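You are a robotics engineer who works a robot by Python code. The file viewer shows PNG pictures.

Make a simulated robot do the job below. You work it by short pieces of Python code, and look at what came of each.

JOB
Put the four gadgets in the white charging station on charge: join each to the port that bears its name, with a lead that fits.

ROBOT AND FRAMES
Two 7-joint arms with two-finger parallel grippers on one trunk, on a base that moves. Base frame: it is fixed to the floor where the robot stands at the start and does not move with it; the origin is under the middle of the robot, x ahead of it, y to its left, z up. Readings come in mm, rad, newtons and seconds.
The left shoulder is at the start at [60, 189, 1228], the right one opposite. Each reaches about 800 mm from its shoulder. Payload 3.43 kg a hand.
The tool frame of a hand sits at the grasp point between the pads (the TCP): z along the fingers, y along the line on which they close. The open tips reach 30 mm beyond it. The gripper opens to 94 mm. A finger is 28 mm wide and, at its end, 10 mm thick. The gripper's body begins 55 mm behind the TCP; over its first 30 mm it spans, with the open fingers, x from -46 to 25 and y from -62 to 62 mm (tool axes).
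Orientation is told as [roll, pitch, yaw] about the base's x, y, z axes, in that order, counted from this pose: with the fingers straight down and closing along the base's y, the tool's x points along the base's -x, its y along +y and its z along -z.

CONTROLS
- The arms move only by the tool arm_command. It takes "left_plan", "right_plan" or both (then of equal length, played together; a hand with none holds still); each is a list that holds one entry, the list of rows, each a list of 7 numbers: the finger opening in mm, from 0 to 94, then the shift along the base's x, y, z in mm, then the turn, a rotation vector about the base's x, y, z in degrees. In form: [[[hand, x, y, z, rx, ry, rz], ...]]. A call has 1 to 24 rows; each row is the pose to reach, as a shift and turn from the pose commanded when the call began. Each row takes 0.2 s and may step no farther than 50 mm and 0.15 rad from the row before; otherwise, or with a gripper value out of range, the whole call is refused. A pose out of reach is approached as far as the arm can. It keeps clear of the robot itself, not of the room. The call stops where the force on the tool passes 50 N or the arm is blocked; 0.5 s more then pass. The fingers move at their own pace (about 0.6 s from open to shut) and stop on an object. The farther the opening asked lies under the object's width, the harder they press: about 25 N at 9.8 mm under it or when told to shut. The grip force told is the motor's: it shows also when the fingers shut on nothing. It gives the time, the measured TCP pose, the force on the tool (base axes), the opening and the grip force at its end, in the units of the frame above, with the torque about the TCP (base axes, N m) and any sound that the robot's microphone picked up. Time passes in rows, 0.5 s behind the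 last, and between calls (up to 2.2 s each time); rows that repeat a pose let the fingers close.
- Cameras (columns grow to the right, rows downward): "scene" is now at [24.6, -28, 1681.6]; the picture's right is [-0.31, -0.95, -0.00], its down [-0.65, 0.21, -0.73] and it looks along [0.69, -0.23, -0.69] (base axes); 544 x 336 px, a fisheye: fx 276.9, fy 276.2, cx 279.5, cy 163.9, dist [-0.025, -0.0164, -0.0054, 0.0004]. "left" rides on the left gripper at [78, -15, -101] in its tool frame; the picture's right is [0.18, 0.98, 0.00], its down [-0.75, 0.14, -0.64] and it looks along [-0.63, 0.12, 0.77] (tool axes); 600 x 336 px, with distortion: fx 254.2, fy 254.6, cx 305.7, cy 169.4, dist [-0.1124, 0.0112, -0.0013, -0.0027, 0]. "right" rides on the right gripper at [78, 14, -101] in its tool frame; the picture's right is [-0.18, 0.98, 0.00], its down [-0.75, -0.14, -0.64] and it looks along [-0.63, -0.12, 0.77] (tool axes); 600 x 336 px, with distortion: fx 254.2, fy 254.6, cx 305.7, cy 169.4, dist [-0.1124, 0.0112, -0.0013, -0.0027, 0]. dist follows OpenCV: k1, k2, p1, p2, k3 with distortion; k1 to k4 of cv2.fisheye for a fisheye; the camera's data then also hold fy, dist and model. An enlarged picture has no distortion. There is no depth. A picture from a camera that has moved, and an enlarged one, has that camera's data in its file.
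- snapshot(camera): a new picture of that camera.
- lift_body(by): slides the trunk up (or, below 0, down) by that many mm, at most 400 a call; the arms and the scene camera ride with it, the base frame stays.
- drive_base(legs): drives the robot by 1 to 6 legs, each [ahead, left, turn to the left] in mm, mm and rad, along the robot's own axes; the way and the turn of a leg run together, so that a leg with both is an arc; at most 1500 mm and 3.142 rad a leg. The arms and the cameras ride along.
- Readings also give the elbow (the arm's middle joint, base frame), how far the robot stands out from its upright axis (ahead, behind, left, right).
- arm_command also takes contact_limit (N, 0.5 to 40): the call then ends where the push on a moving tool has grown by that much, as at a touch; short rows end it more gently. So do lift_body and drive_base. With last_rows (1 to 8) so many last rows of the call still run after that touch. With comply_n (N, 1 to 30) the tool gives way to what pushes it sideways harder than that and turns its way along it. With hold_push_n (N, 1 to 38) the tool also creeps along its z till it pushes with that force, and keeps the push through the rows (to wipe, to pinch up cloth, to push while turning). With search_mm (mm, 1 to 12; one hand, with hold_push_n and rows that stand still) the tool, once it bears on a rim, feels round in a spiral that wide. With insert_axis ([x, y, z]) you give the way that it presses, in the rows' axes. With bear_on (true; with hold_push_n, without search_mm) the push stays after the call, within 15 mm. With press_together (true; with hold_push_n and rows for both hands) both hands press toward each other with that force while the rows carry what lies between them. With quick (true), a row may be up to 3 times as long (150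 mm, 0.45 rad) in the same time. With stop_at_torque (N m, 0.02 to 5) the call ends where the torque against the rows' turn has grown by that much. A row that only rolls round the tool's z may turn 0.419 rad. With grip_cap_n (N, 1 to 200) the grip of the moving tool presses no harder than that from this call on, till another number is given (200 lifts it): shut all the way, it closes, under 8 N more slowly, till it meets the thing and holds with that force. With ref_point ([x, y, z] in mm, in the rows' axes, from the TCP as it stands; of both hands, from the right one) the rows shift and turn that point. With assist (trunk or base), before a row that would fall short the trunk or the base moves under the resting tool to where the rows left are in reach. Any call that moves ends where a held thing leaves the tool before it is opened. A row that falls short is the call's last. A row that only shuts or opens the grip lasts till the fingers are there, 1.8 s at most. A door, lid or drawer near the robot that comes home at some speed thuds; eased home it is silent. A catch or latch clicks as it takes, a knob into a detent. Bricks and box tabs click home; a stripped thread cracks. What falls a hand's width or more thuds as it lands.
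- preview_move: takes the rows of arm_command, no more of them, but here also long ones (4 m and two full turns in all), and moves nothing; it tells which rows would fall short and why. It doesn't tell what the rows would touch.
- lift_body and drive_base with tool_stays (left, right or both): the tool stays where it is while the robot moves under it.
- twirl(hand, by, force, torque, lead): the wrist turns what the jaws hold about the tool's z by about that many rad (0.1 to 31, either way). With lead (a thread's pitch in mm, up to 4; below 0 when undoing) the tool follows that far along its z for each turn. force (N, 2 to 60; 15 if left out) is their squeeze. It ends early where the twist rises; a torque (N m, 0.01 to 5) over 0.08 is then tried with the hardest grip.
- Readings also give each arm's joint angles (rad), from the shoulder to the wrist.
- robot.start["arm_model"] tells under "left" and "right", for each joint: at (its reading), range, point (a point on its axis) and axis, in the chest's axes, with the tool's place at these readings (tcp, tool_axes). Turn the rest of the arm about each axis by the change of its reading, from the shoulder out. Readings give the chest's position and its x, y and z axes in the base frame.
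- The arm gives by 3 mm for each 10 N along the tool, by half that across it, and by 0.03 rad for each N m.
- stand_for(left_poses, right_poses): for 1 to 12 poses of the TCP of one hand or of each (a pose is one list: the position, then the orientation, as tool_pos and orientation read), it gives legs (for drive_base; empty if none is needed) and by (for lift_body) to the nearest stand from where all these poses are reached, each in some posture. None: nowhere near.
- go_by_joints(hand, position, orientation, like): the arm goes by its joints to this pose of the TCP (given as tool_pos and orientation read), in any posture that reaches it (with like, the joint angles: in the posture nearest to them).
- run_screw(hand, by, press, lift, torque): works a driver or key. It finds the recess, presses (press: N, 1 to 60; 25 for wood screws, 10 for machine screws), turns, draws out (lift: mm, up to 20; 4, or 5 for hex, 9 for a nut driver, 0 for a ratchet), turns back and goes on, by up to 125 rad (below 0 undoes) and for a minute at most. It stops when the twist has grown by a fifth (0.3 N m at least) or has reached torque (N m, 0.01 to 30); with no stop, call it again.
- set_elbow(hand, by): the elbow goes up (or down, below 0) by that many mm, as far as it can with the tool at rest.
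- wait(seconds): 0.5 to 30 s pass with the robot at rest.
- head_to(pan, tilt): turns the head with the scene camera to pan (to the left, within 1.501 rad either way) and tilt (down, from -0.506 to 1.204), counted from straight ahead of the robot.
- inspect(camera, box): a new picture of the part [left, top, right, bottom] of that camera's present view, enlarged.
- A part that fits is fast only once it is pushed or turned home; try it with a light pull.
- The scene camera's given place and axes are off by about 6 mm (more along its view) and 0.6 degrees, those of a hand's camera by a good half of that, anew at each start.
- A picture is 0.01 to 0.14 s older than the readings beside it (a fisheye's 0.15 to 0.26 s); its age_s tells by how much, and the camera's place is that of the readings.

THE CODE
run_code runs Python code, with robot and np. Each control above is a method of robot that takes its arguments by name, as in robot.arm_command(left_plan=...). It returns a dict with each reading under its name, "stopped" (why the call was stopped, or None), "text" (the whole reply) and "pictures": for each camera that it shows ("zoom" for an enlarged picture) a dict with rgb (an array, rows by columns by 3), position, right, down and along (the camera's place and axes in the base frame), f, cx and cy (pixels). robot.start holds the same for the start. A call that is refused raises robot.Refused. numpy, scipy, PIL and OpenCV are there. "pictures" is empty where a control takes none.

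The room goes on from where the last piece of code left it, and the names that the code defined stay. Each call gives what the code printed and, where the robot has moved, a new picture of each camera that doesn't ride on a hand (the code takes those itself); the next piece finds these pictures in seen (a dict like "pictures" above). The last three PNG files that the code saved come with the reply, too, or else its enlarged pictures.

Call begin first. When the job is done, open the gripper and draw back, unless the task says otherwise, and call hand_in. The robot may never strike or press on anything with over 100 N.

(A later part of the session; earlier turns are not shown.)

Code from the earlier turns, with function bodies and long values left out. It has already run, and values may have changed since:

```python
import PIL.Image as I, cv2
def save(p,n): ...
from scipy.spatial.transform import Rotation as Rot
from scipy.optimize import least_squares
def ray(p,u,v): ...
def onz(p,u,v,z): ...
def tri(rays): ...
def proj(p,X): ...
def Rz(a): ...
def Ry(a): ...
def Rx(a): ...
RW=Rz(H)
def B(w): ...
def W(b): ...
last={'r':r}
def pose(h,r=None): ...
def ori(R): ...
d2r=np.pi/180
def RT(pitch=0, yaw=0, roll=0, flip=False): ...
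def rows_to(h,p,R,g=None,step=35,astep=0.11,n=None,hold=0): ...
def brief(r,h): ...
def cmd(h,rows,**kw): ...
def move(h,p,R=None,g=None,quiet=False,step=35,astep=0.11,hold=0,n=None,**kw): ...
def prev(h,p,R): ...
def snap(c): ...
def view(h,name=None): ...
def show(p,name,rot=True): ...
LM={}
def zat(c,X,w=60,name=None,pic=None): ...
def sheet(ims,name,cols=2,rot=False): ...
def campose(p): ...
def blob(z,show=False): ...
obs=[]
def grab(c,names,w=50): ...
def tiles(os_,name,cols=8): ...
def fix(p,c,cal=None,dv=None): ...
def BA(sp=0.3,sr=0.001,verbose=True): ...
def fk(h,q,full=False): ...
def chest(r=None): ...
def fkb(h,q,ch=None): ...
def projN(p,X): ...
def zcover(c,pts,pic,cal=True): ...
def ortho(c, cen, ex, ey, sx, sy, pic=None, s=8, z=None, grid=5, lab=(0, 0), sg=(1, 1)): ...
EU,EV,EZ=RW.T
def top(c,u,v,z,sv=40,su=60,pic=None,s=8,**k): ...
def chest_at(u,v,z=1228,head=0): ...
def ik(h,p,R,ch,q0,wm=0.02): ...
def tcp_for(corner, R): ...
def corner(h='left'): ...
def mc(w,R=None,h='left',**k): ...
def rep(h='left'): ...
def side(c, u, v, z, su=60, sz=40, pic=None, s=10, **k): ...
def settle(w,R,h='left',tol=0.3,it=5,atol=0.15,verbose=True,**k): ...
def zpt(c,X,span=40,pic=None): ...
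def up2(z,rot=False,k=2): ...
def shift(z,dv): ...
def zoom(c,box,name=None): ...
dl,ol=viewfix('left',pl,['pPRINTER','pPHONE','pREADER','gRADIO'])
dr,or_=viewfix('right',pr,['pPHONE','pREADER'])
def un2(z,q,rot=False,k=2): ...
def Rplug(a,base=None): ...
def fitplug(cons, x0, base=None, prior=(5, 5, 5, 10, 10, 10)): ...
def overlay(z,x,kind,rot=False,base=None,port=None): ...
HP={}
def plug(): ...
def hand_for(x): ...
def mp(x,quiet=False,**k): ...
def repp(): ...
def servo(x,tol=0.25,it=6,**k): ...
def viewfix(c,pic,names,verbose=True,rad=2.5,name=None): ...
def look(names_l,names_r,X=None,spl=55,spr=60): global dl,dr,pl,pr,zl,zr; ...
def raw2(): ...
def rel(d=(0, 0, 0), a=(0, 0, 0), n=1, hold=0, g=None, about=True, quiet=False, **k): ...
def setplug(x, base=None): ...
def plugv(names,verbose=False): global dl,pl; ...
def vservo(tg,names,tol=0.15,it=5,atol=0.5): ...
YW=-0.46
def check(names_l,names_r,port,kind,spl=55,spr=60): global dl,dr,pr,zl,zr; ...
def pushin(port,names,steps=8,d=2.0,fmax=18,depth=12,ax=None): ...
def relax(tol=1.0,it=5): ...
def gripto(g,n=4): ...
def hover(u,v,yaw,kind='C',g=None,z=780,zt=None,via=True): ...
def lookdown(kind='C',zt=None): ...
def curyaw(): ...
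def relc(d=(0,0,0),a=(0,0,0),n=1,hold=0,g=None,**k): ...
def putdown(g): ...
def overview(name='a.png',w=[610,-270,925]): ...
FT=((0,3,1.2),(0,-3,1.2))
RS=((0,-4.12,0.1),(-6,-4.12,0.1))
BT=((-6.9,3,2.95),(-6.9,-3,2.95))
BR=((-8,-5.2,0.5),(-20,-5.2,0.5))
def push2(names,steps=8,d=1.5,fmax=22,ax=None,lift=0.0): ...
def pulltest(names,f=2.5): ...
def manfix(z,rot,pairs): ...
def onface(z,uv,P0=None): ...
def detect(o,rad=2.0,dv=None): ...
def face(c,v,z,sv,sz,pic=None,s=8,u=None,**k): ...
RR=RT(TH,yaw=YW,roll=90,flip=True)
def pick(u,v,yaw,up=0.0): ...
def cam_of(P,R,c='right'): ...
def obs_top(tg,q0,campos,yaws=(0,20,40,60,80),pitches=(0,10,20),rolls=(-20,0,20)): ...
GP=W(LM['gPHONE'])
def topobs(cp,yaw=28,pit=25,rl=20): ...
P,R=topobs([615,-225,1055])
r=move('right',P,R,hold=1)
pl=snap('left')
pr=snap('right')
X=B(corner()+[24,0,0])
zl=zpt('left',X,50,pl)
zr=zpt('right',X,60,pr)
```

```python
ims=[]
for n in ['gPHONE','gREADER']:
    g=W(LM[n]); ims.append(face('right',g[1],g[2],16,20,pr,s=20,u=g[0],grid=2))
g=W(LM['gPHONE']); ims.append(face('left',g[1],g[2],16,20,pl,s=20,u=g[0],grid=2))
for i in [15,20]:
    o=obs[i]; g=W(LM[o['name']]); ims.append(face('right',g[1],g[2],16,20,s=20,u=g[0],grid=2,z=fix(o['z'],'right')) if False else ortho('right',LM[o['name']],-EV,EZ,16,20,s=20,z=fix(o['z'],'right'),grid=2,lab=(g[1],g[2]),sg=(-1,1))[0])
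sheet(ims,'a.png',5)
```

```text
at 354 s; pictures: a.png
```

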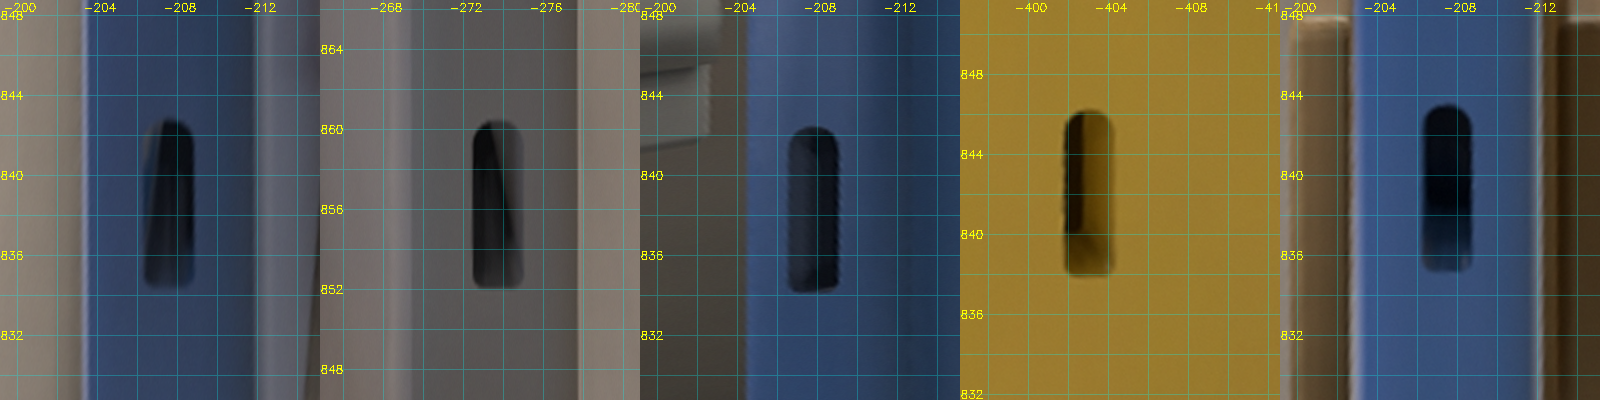

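```python
BASE=Rx(np.pi/2)
zl=manfix(zl,0,[((644,156),LM['gPHONE'])]); zr=manfix(zr,1,[((549,174),LM['gPHONE'])])
LS=((0,3,-1.2),(-6,3,-1.2)); RS2=((0,-3,1.2),(-6,-3,1.2)); BL=((-8,3.5,-2.95),(-20,3.5,-2.95))
cons=[(zl,0,(555,386),*FT),(zl,0,(685,405),*FT),(zl,0,(700,425),*RS),(zl,0,(692,535),*RS),(zl,0,(552,516),*BT),(zl,0,(670,533),*BT),(zl,0,(715,590),*BR),(zl,0,(711,655),*BR),
(zr,1,(558,328),(0,4.12,0)),(zr,1,(541,337),*LS),(zr,1,(549,435),*LS),(zr,1,(581,340),*RS2),(zr,1,(590,435),*RS2),(zr,1,(517,460),*BL),(zr,1,(526,545),*BL)]
x=fitplug(cons,list(corner()+[21,0,0])+[0,0,0],base=BASE,prior=(5,5,5,8,5,8)); setplug(x,BASE); print(GP-x[:3])
sheet([overlay(zl,x,'C',base=BASE,port=LM['gPHONE']),overlay(zr,x,'C',True,base=BASE,port=LM['gPHONE'])],'a.png',1)
```

```text
manfix [ 2.92 -1.15  2.26] [-0.  0.]
manfix [ 2.04 -0.18  1.25] [0. 0.]
plug [ 743.56 -206.67  839.22    7.7    -2.86   -1.52] res [ 0.03 -0.29 -0.14 -0.02  0.25 -0.01  0.06  0.11 -0.14  0.02 -0.13 -0.06  0.06  0.11  0.   -0.1 ]
[12.84 -0.46 -0.47]
at 354 s; pictures: a.png
```

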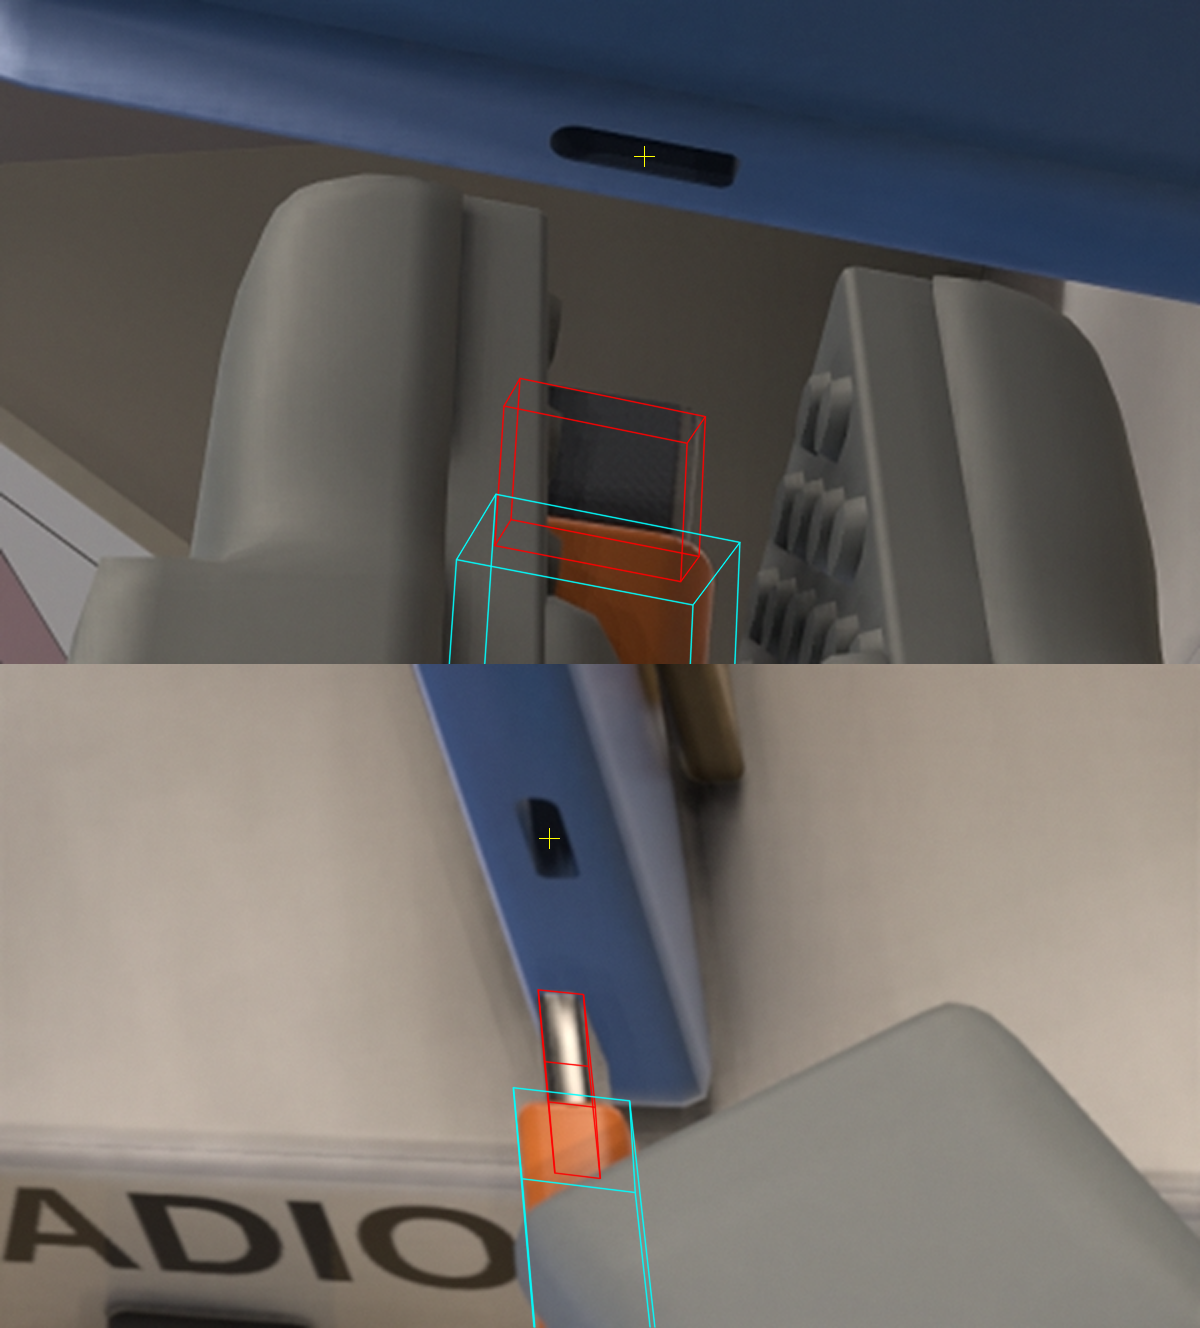

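```python
RS3=((0,3,1.2),(-6,3,1.2))
cons=[(zl,0,(555,386),*FT),(zl,0,(685,405),*FT),(zl,0,(700,425),*RS),(zl,0,(692,535),*RS),(zl,0,(552,516),*BT),(zl,0,(670,533),*BT),(zl,0,(715,590),*BR),(zl,0,(711,655),*BR),
(zr,1,(558,328),(0,4.12,0)),(zr,1,(541,337),*LS),(zr,1,(549,435),*LS),(zr,1,(581,340),*RS3),(zr,1,(590,435),*RS3),(zr,1,(610,425),*RS2),(zr,1,(517,460),*BL),(zr,1,(526,545),*BL)]
x=fitplug(cons,list(corner()+[21,0,0])+[0,0,0],base=BASE,prior=(5,5,5,8,5,8)); setplug(x,BASE); print(GP-x[:3])
sheet([overlay(zl,x,'C',base=BASE,port=LM['gPHONE']),overlay(zr,x,'C',True,base=BASE,port=LM['gPHONE'])],'a.png',1)
I.fromarray(cv2.resize(up2(zr,True)[280:580,440:740],None,fx=3,fy=3,interpolation=cv2.INTER_CUBIC)).save('b.png')
```

```text
plug [ 743.24 -207.19  839.29   -1.89   -1.42   -1.39] res [-0.11 -0.06  0.   -0.    0.1   0.16 -0.01 -0.03  0.04 -0.1  -0.1  -0.04  0.16  0.21 -0.04 -0.04 -0.14]
[13.15  0.06 -0.54]
at 354 s; pictures: a.png, b.png
```

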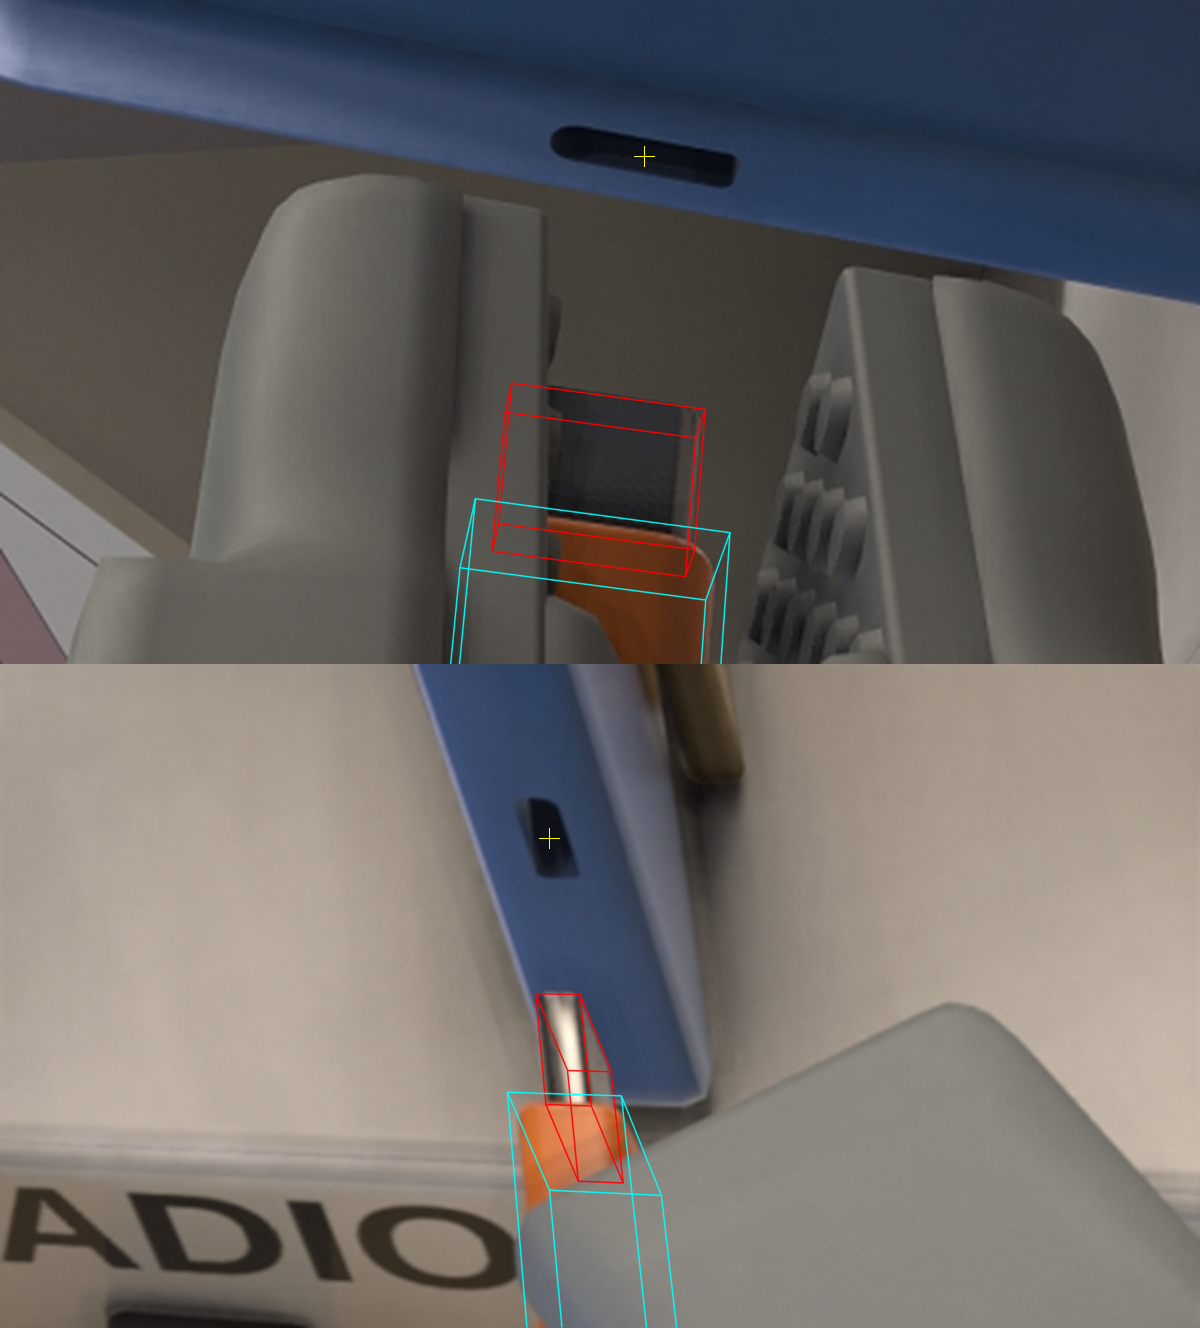

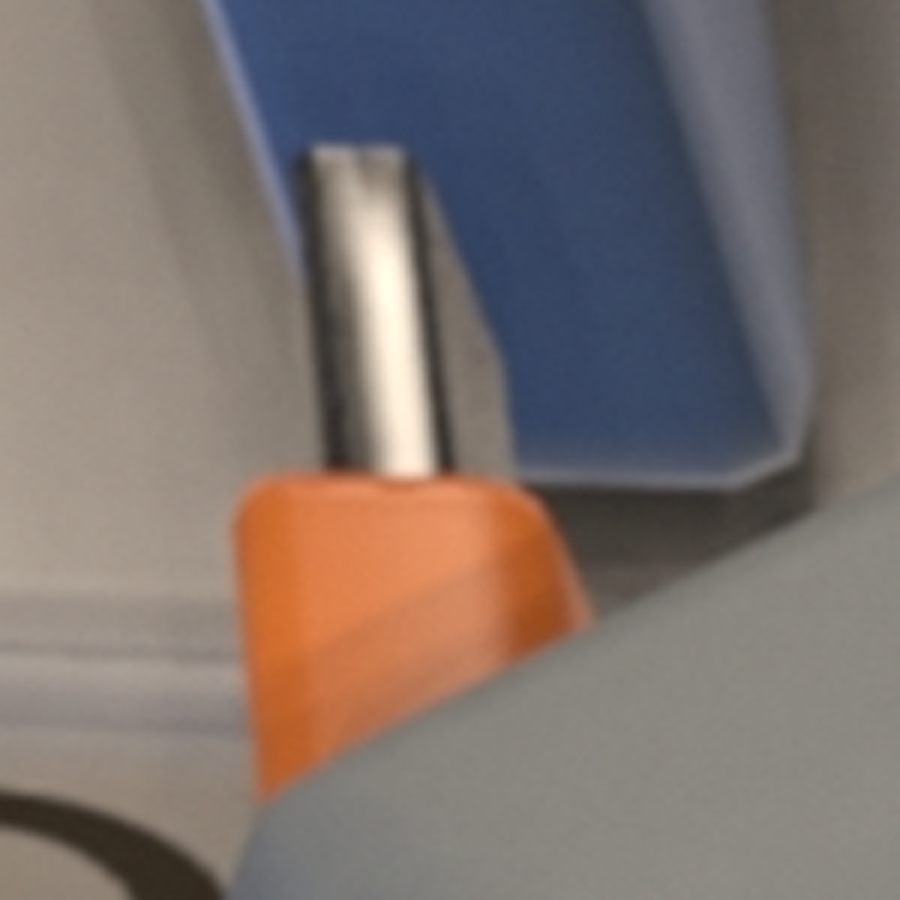

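```python
S_=12
def dv_of(z,zc):
    t,R=campose(z); t2,R2=campose(zc); return np.r_[t2-t,Rot.from_matrix(R2@R.T).as_rotvec()]
def getpatch(c,pic,dv,P,ex,ey,sx,sy):
    z=zcover(c,[P+a*ex*max(sx,24)/2+b*ey*max(sy,24)/2 for a in(-1,1) for b in(-1,1)],pic); zc=shift(z,dv)
    im=ortho(c,P,ex,ey,sx,sy,s=S_,z=zc,grid=0)[0]; return cv2.GaussianBlur(im.astype('float32'),(0,0),1.2),z,zc
def match(ref,new):
    m=cv2.matchTemplate(new,ref,cv2.TM_CCOEFF_NORMED); iy,ix=np.unravel_index(m.argmax(),m.shape); fx=fy=0
    if 0<ix<m.shape[1]-1: a,b,c=m[iy,ix-1:ix+2]; fx=0.5*(a-c)/(a-2*b+c)
    if 0<iy<m.shape[0]-1: a,b,c=m[iy-1:iy+2,ix]; fy=0.5*(a-c)/(a-2*b+c)
    return (ix+fx-(m.shape[1]-1)/2)/S_,-(iy+fy-(m.shape[0]-1)/2)/S_,m.max()
TR={}
def trackinit(x,anch,plugpatch):
    # anch: {cam:[(work pt,sv,sz)]}; plugpatch: (offset from tip in work axes, sv, su)
    TR.clear(); ims=[]
    for c,pic,zc in (('left',pl,zl),('right',pr,zr)):
        dv=dv_of(fix(pic,c),zc); TR[c]=[]
        for w_,sv,sz in anch[c]:
            im=getpatch(c,pic,dv,B(w_),-EV,EZ,sv,sz)[0]; TR[c].append((B(w_),sv,sz,im)); ims.append(im)
        if c=='right':
            off,sv,su=plugpatch; TR['plug']=(B(off),sv,su,getpatch(c,pic,dv,B(x[:3])+B(off),-EV,EU,sv,su)[0]); ims.append(TR['plug'][3])
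            TR['off']=Rplug(x[3:],HP['base']).T@B(off)
    H_=max(i.shape[0] for i in ims); I.fromarray(np.hstack([np.pad(i,((0,H_-i.shape[0]),(0,6),(0,0))) for i in ims]).astype('uint8')).save('c.png')
def camfix(c,pic,verbose):
    ob=[]
    for P,sv,sz,ref in TR[c]:
        new,z,zc=getpatch(c,pic,np.zeros(6),P,-EV,EZ,sv+9,sz+7); a,b,sc=match(ref,new)
        if verbose: print('   ',c,round(a,2),round(b,2),round(sc,2))
        if sc>0.7: ob.append((z,P,proj(z,P-EV*a+EZ*b)))
    def res(x):
        dv=x*[1,1,1,.001,.001,.001]
        return np.r_[np.concatenate([(proj(shift(z,dv),P)-uv)/z['f']*((P-z['position'])@z['along'])/0.07 for z,P,uv in ob]) if ob else [],x[:3]/0.8,x[3:]/3]
    s=least_squares(res,np.zeros(6),loss='soft_l1'); return s.x*[1,1,1,.001,.001,.001]
def plug2(verbose=False):
    global pl,pr,dl,dr
    pl=snap('left'); pr=snap('right'); dl=camfix('left',pl,verbose); dr=camfix('right',pr,verbose)
    t,Rc=campose(fix(pl,'left',dv=dl)); T=t+Rc@HP['ct']; Rp=Rc@HP['cR']
    off=Rp@TR['off']; _,sv,su,ref=TR['plug']
    new,z,zc=getpatch('right',pr,dr,T+off,-EV,EU,sv+7,su+7); a,b,sc=match(ref,new)
    o2=zc['position']; d2=T+off-EV*a+EU*b-o2; d2/=np.linalg.norm(d2); d1=(T-t)/np.linalg.norm(T-t)
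    X,e=tri([(t,d1),(o2-off,d2)])
    if verbose or sc<0.8 or e[0]>0.3: print('    plug match',round(a,2),round(b,2),round(sc,2),'gap',round(e[0]*2,2))
    b_=np.eye(3) if HP['base'] is None else HP['base']
    return np.r_[W(X if sc>0.7 else T),Rot.from_matrix(RW.T@Rp@b_.T).as_euler('xyz')/d2r]
def vservo2(tg,tol=0.15,it=5,atol=0.7,gain=1.0):
    tg=np.array(tg,float)
    for i in range(it+1):
        e=tg-plug2(); print('  e',e)
        if i==it or (np.hypot(e[1],e[2])<tol and abs(e[0])<0.8 and abs(e[3:]).max()<atol): return e
        a=e[3:] if abs(e[3:]).max()>atol else np.zeros(3)
        n=max(1,int(np.ceil(np.linalg.norm(a)/5)),int(np.ceil(np.linalg.norm(e[:3])/15)))
        rel(e[:3]*(gain if np.linalg.norm(e[:3])<1.5 else 1),a,n=n,hold=1,quiet=True)
def check2(port,kind,spl=45,spr=50):
    global zl,zr
    x=plug2(True); print('plug2',x,'to port',W(LM[port])-x[:3]); X=B(x[:3])-B([3,0,0])
    zl=shift(zpt('left',X,spl,pl),dl); zr=shift(zpt('right',X,spr,pr),dr)
    sheet([overlay(zl,x,kind,base=HP['base'],port=LM[port]),overlay(zr,x,kind,True,base=HP['base'],port=LM[port])],'a.png',1); return x
trackinit(x,{'left':[(GP+[0,0,33],18,18),(GP+[0,-3,-33],16,16),([753.8,-232,794.6],14,12)],'right':[(GP+[0,0,1],14,12),([754.3,-178,794.6],14,13),(W(LM['gREADER']),12,14)]},([-8,0,4.5],14,12))
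print(plug2(True))
vservo2([GP[0]-4,GP[1],GP[2],0,0,YW],tol=0.2,it=3)
check2('gPHONE','C'); I.open('c.png').save('c.png')
```

```text
left 0.69 -0.67 1.0
    left 0.61 -0.52 1.0
    left 0.55 -0.49 1.0
    right 0.58 -0.26 1.0
    right 0.66 -0.33 1.0
    right 0.61 -0.22 1.0
    plug match 0.1 -0.1 1.0 gap 0.03
[ 743.19 -207.21  839.41   -2.01   -1.39   -1.48]
  e [ 9.2   0.08 -0.66  2.01  1.39  1.02]
    plug match -0.34 0.33 0.61 gap 0.11
  e [ 0.81  0.23  0.05 -0.3  -0.1  -0.09]
    plug match -0.47 0.37 0.58 gap 0.09
  e [-0.39  0.46 -0.68 -0.22 -0.19 -0.13]
    plug match -0.65 0.38 0.62 gap 0.02
  e [-0.51 -0.09  0.43 -0.26 -0.12 -0.01]
    left -0.9 0.07 0.86
    left -0.82 0.03 0.98
    left -0.9 0.02 1.0
    right 0.51 -0.25 0.97
    right 0.59 -0.37 1.0
    right 0.53 -0.27 1.0
    plug match -0.64 0.38 0.62 gap 0.02
plug2 [ 752.9  -207.04  838.32    0.26    0.12   -0.45] to port [ 3.49 -0.09  0.43]
at 357 s; pictures: scene, a.png, c.png
```

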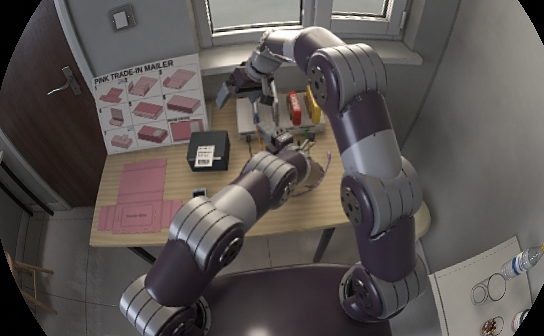

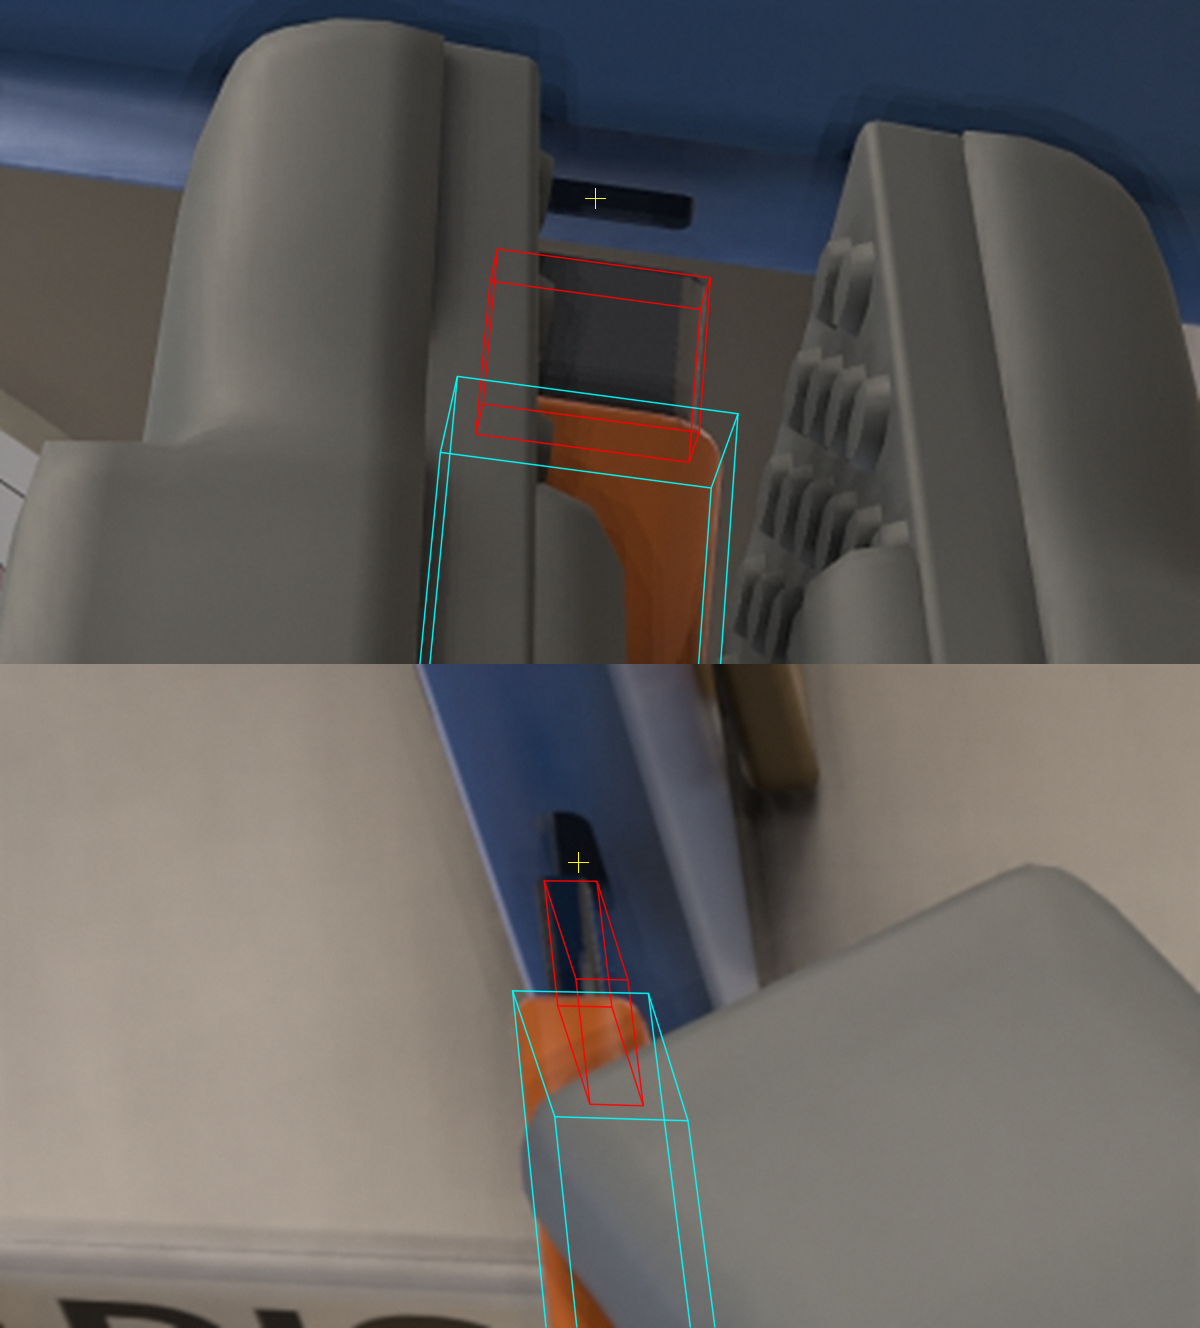

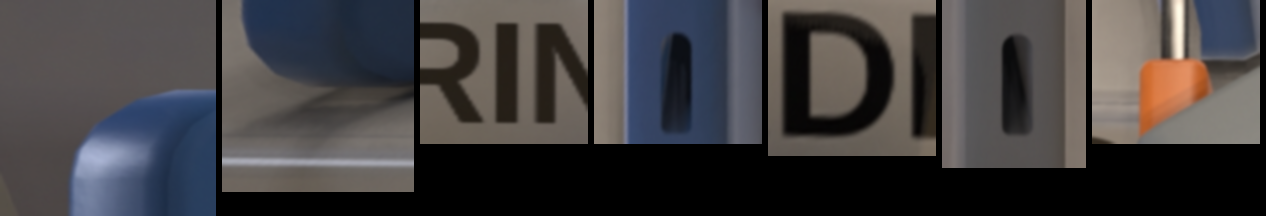

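```python
COL={'o':lambda a:np.clip(((a[...,0]-a[...,2])/(a.sum(2)+10)-0.12)/0.15,0,1),
     'g':lambda a:np.clip(((a[...,1]-np.maximum(a[...,0],a[...,2]))/(a.sum(2)+10)-0.02)/0.08,0,1),
     'v':lambda a:np.clip(((np.minimum(a[...,0],a[...,2])-a[...,1])/(a.sum(2)+10)-0.02)/0.06,0,1)}
CUR={'c':'o'}
def plug2(verbose=False):
    global pl,pr,dl,dr
    pl=snap('left'); pr=snap('right'); dl=camfix('left',pl,verbose); dr=camfix('right',pr,verbose)
    t,Rc=campose(fix(pl,'left',dv=dl)); T=t+Rc@HP['ct']; Rp=Rc@HP['cR']
    off=Rp@TR['off']; _,sv,su,ref=TR['plug']; f=COL[CUR['c']]
    new,z,zc=getpatch('right',pr,dr,T+off,-EV,EU,sv+7,su+7); a,b,sc=match(f(ref).astype('float32'),f(new).astype('float32'))
    o2=zc['position']; d2=T+off-EV*a+EU*b-o2; d2/=np.linalg.norm(d2); d1=(T-t)/np.linalg.norm(T-t)
    X,e=tri([(t,d1),(o2-off,d2)])
    if verbose or sc<0.8 or e[0]>0.3: print('    plug match',round(a,2),round(b,2),round(sc,2),'gap',round(e[0]*2,2))
    b_=np.eye(3) if HP['base'] is None else HP['base']
    return np.r_[W(X if sc>0.7 else T),Rot.from_matrix(RW.T@Rp@b_.T).as_euler('xyz')/d2r]
print(GP-plug2(True)[:3])
vservo2([GP[0]-2.5,GP[1],GP[2],0,0,YW],tol=0.18,it=4,gain=0.7)
check2('gPHONE','C')
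```

```text
left -0.9 0.07 0.86
    left -0.82 0.03 0.98
    left -0.9 0.02 1.0
    right 0.51 -0.26 0.97
    right 0.59 -0.37 1.0
    right 0.53 -0.27 1.0
    plug match -0.53 0.36 0.94 gap 0.05
[ 3.13 -0.64  0.47]
  e [ 0.63 -0.64  0.47 -0.26 -0.12 -0.01]
  e [ 0.73  0.11  0.04 -0.2  -0.19 -0.12]
    left 1.02 0.26 0.85
    left 1.21 0.83 0.98
    left 0.92 0.91 1.0
    right 0.58 -0.27 0.97
    right 0.64 -0.39 1.0
    right 0.6 -0.28 1.0
    plug match -0.57 0.38 0.95 gap 0.05
plug2 [ 753.17 -207.24  838.71    0.2     0.19   -0.34] to port [3.23 0.11 0.04]
at 358 s; pictures: scene, a.png
```

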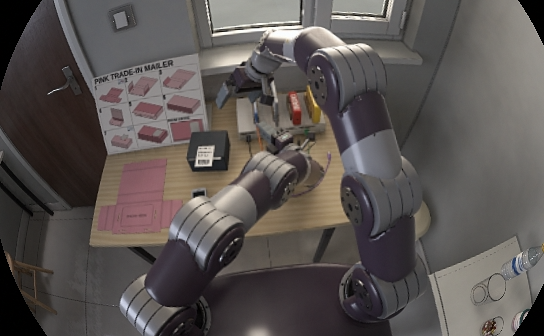

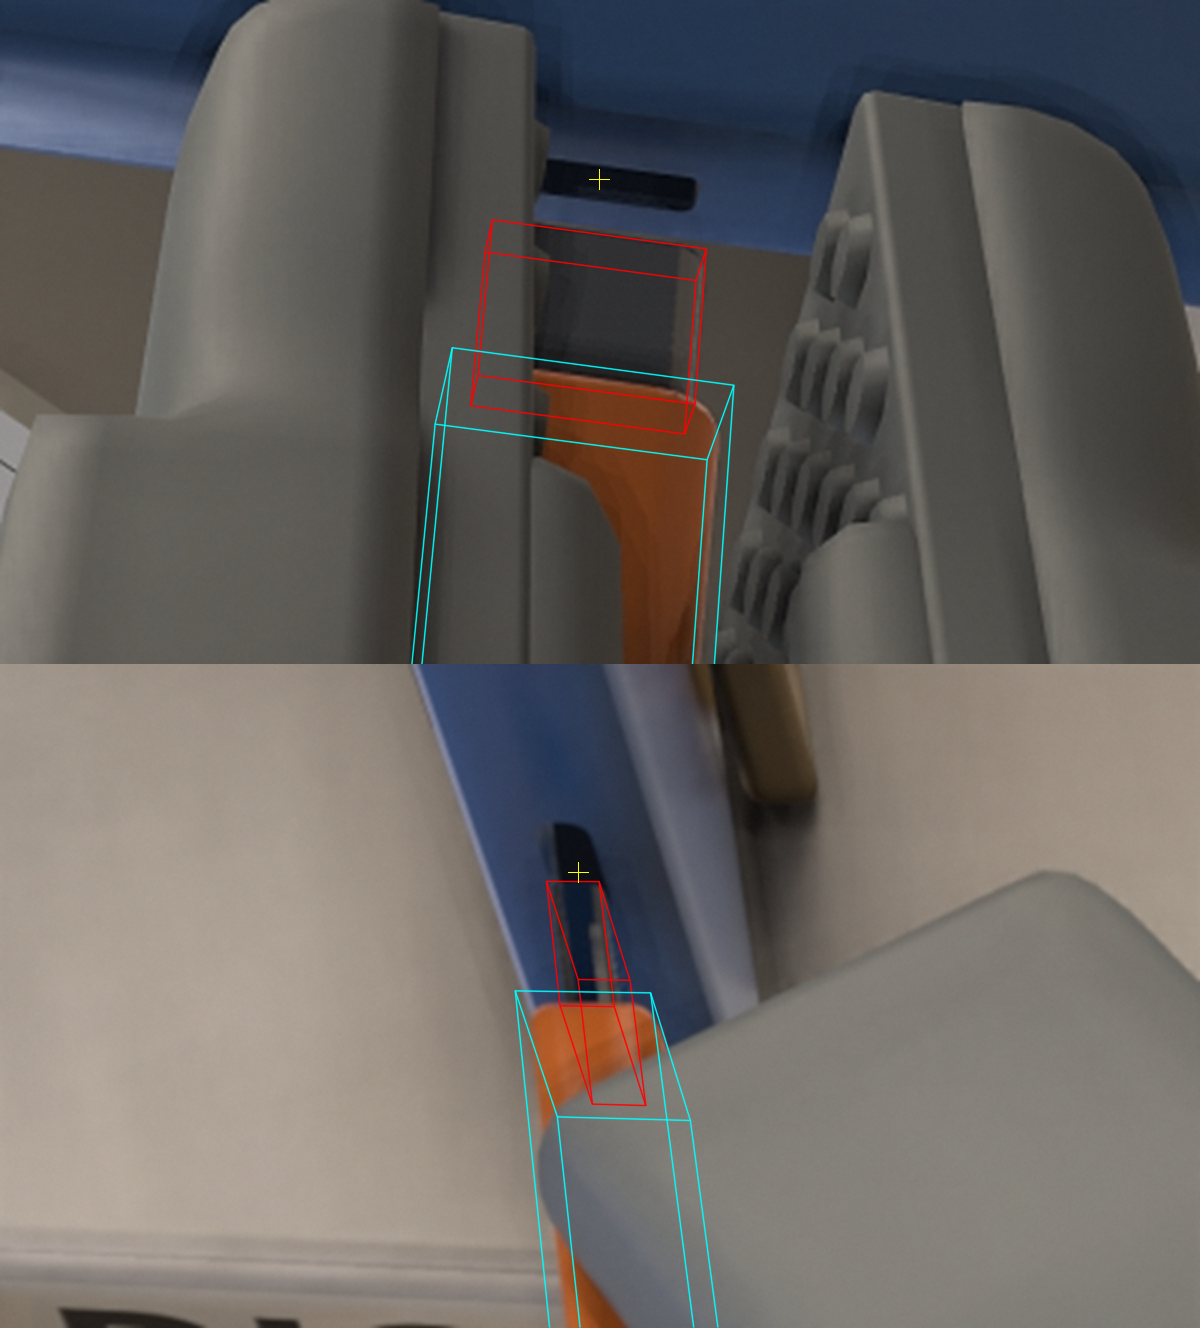

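```python
def pushin2(port,steps=8,d=1.5,fmax=8,depth=99,ax=None):
    ax=np.array([1,np.tan(YW*d2r),0]) if ax is None else np.array(ax)
    for i in range(steps):
        r=rel(ax*d,n=2,hold=2,quiet=True); F=W(r['left_wrist_force']); x=plug2(); e=x[:3]-W(LM[port])
        print('depth',e,'ang',x[3:],'F',F,'w',r['left_gripper_width'],[l for l in r['text'].split('\n') if 'sound' in l or 'click' in l or 'stopped' in l])
        if -F[0]>fmax or r['stopped'] or e[0]>depth: break
pushin2('gPHONE',steps=8,d=1.3,fmax=6)
check2('gPHONE','C')
```

```text
depth [-2.07  0.28 -0.16] ang [ 0.15  0.21 -0.35] F [ 0.12 -0.43 -0.6 ] w 9.4 []
depth [-1.38 -0.16 -0.13] ang [ 0.19 -0.01 -0.08] F [-1.14  1.54  1.  ] w 9.4 []
depth [-0.46 -0.11 -0.23] ang [0.13 0.04 0.01] F [-2.53  0.07 -0.4 ] w 9.4 []
depth [-0.17 -0.08 -0.22] ang [ 0.14  0.06 -0.05] F [-1.63  0.   -1.  ] w 9.4 []
depth [ 0.65  0.08 -0.04] ang [0.13 0.12 0.08] F [-4.9 -0.6 -0.6] w 9.4 []
depth [1.13 0.11 0.15] ang [ 0.31 -0.12  0.52] F [-7.61 -0.4   0.2 ] w 9.4 []
    left 3.75 -0.66 0.75
    left 4.11 0.81 0.97
    left 2.38 1.0 0.99
    right -0.13 3.5 0.93
    right -0.32 0.98 0.99
    right -0.65 0.65 1.0
    plug match -0.29 0.85 0.91 gap 0.54
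plug2 [ 757.53 -207.02  838.9     0.31   -0.12    0.52] to port [-1.13 -0.11 -0.15]
at 363 s; pictures: scene, a.png
```

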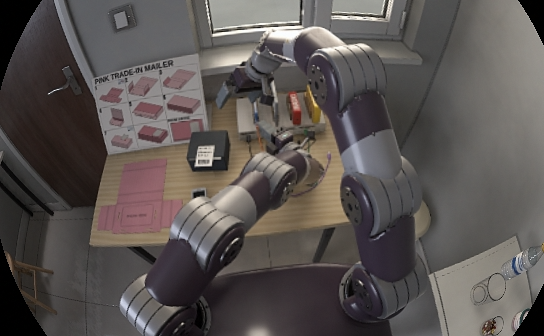

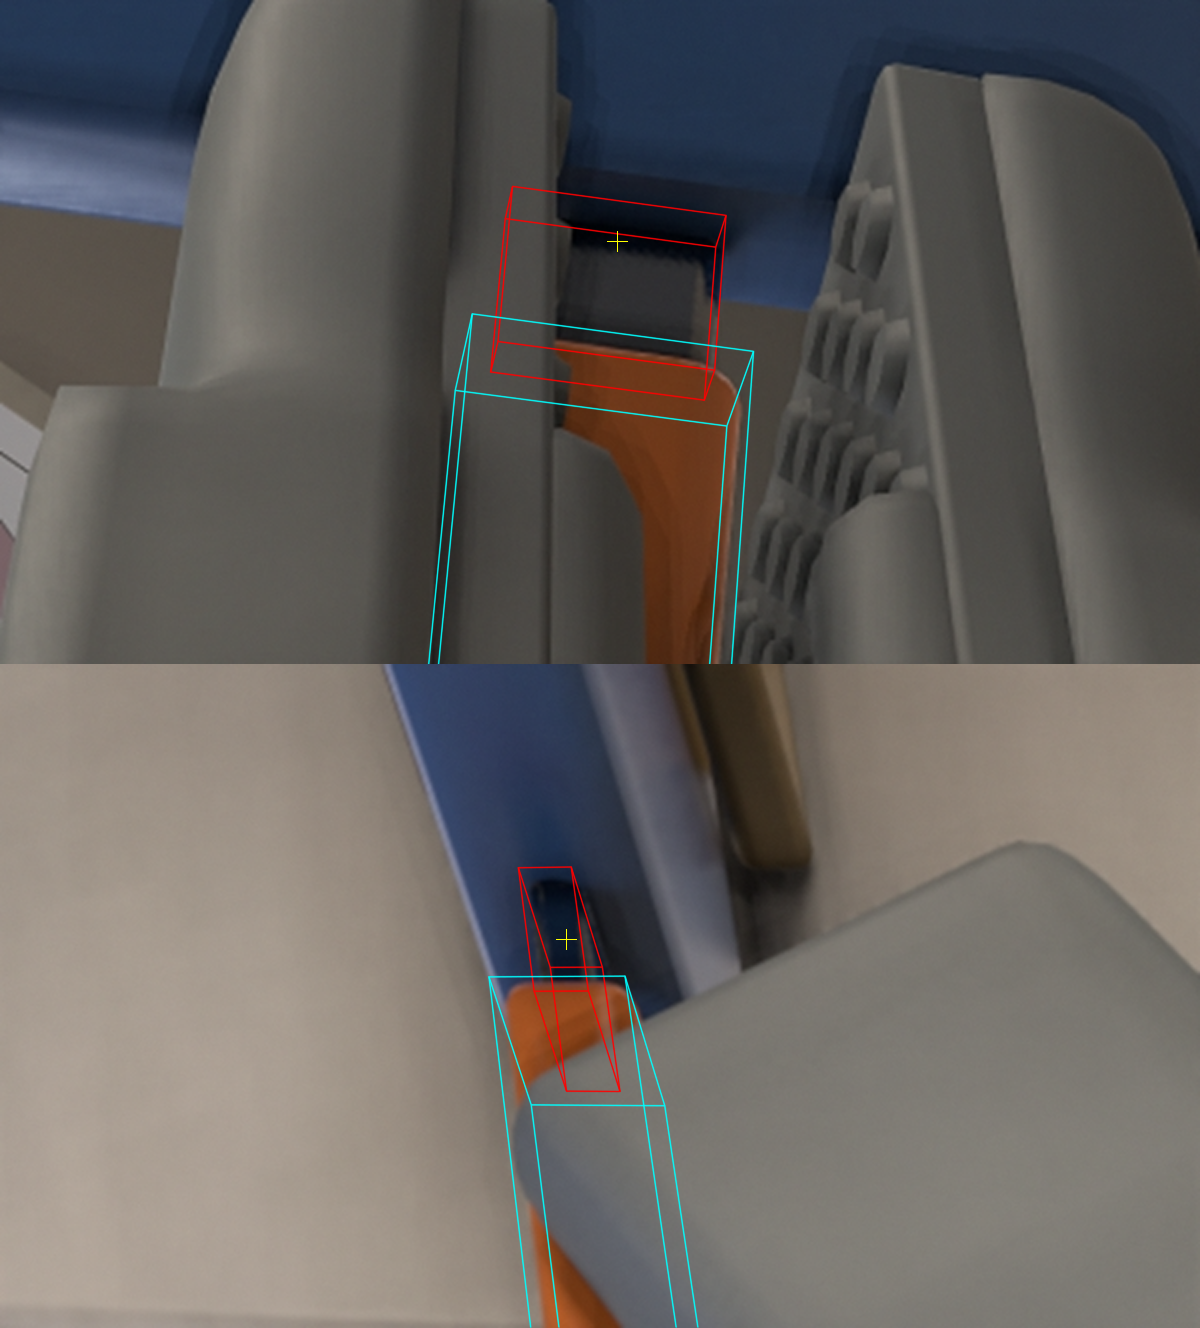

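```python
pushin2('gPHONE',steps=9,d=1.4,fmax=17,depth=7.3)
check2('gPHONE','C')
```

```text
depth [1.54 0.05 0.19] ang [ 0.24 -0.06  0.45] F [-9.52  0.77  1.  ] w 9.4 []
    plug match -0.37 0.98 0.9 gap 0.6
depth [ 2.4  -0.03  0.21] ang [ 0.37 -0.04  0.3 ] F [-10.53   0.25   1.6 ] w 9.4 []
    plug match -0.34 1.05 0.89 gap 0.67
depth [ 2.79 -0.12  0.2 ] ang [ 0.31 -0.    0.53] F [-13.29   1.28   1.1 ] w 9.4 []
    plug match -0.35 1.13 0.89 gap 0.73
depth [ 3.16 -0.44  0.16] ang [ 0.34 -0.11  0.61] F [-14.12   1.23   1.6 ] w 9.4 []
    plug match -3.5 2.94 0.54 gap 0.88
depth [ 2.98 -5.5   2.36] ang [ 0.3  -0.09  1.05] F [-11.81   0.49   1.8 ] w 9.4 []
    plug match -3.5 3.03 0.49 gap 0.96
depth [ 3.4  -5.7   2.34] ang [ 0.37 -0.13  1.3 ] F [-14.72   1.24   2.2 ] w 9.4 []
    plug match -3.5 2.87 0.51 gap 0.84
depth [ 3.69 -5.49  2.2 ] ang [ 0.39 -0.11  1.34] F [-17.73  -0.12   1.3 ] w 9.4 []
    left 2.45 -0.83 0.66
    left 2.89 -0.18 0.94
    left 0.53 0.1 0.99
    right -0.0 3.5 0.63
    right 0.24 1.06 0.99
    right -0.45 0.99 0.99
    plug match -3.5 2.9 0.52 gap 0.86
plug2 [ 760.08 -212.61  840.95    0.39   -0.11    1.34] to port [-3.69  5.48 -2.2 ]
at 369 s; pictures: scene, a.png
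```

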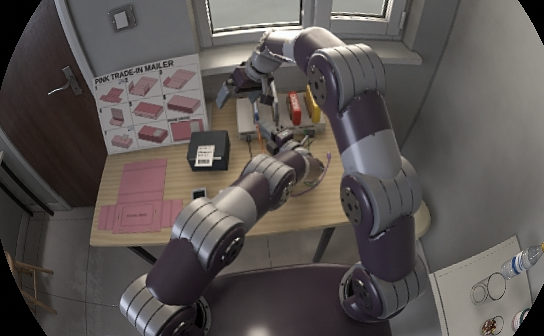

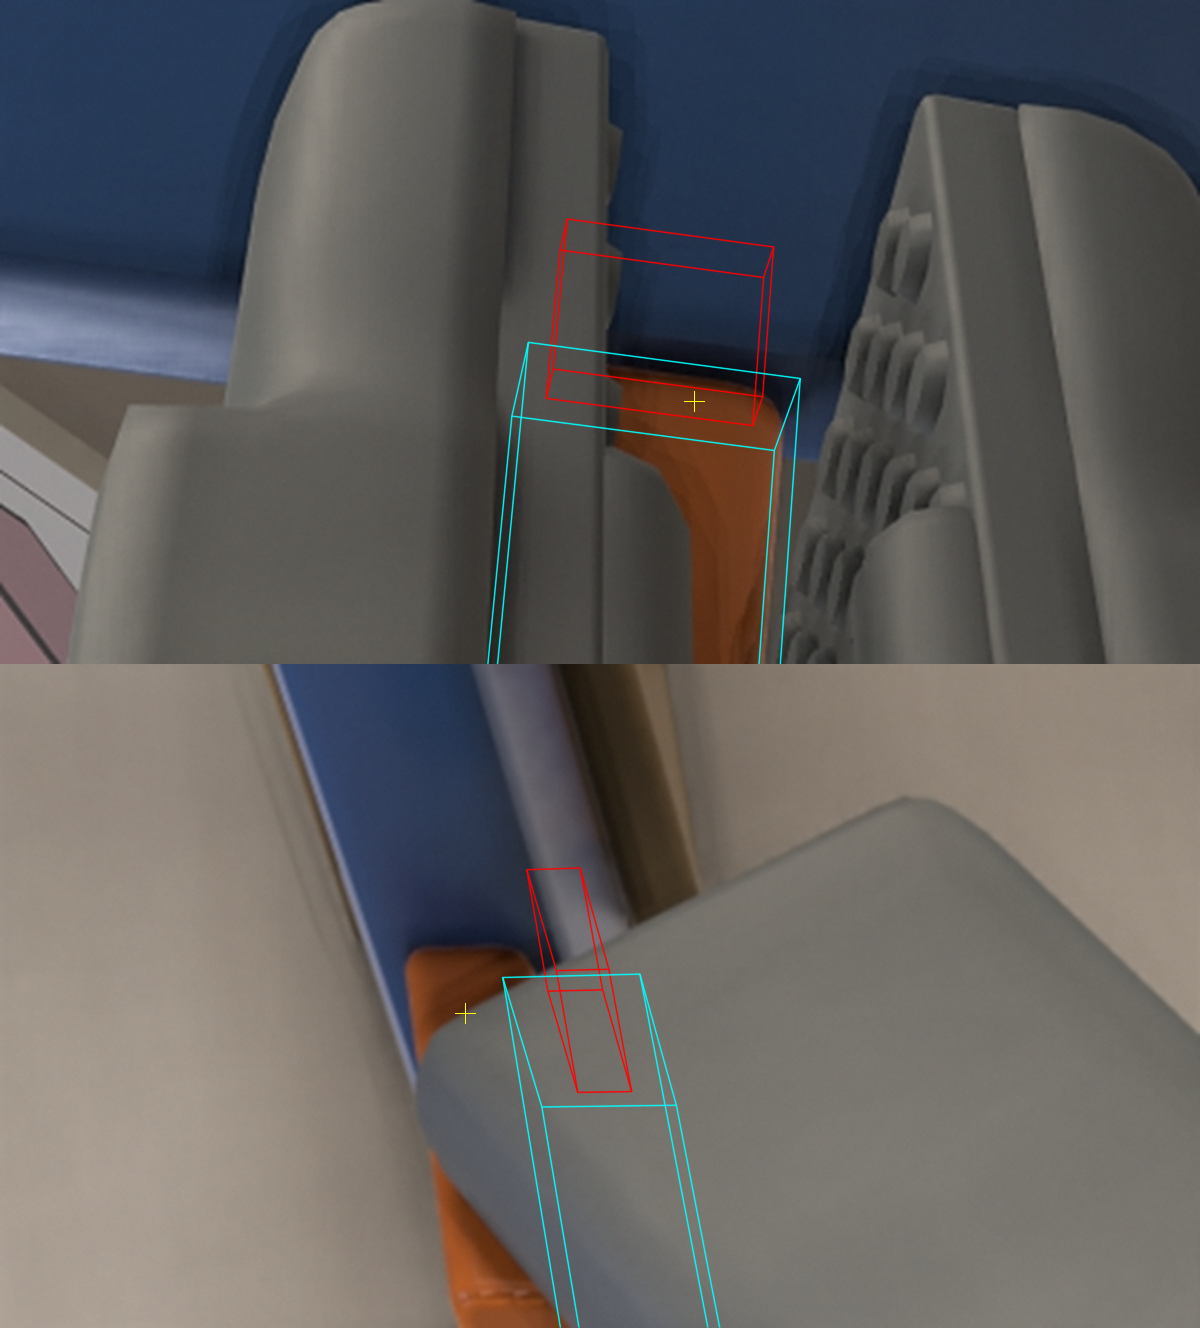

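```python
def relax(tol=1.5,it=4):
    for i in range(it):
        r=rel([0,0,0],hold=2,quiet=True); F=W(r['left_wrist_force'])
        if np.linalg.norm(F)<tol*1.5: break
        rel(np.array([F[0]*0.27,F[1]*0.15,F[2]*0.15]),n=2,hold=1,quiet=True)
    print('relaxed',F)
relax()
gripto(19); rel([-14,-14,0],n=2,hold=1)
look([],[],X=GP-[8,0,0],spl=55,spr=70); raw2()
```

```text
relaxed [-1.05  0.91 -0.6 ]
plug [ 749.73 -220.69  836.3    -0.05    0.26   -0.21] F [ 0.44  0.73 -0.3 ] w 18.5 gf 0.0 stop False
at 375 s; pictures: scene, a.png, b.png
```

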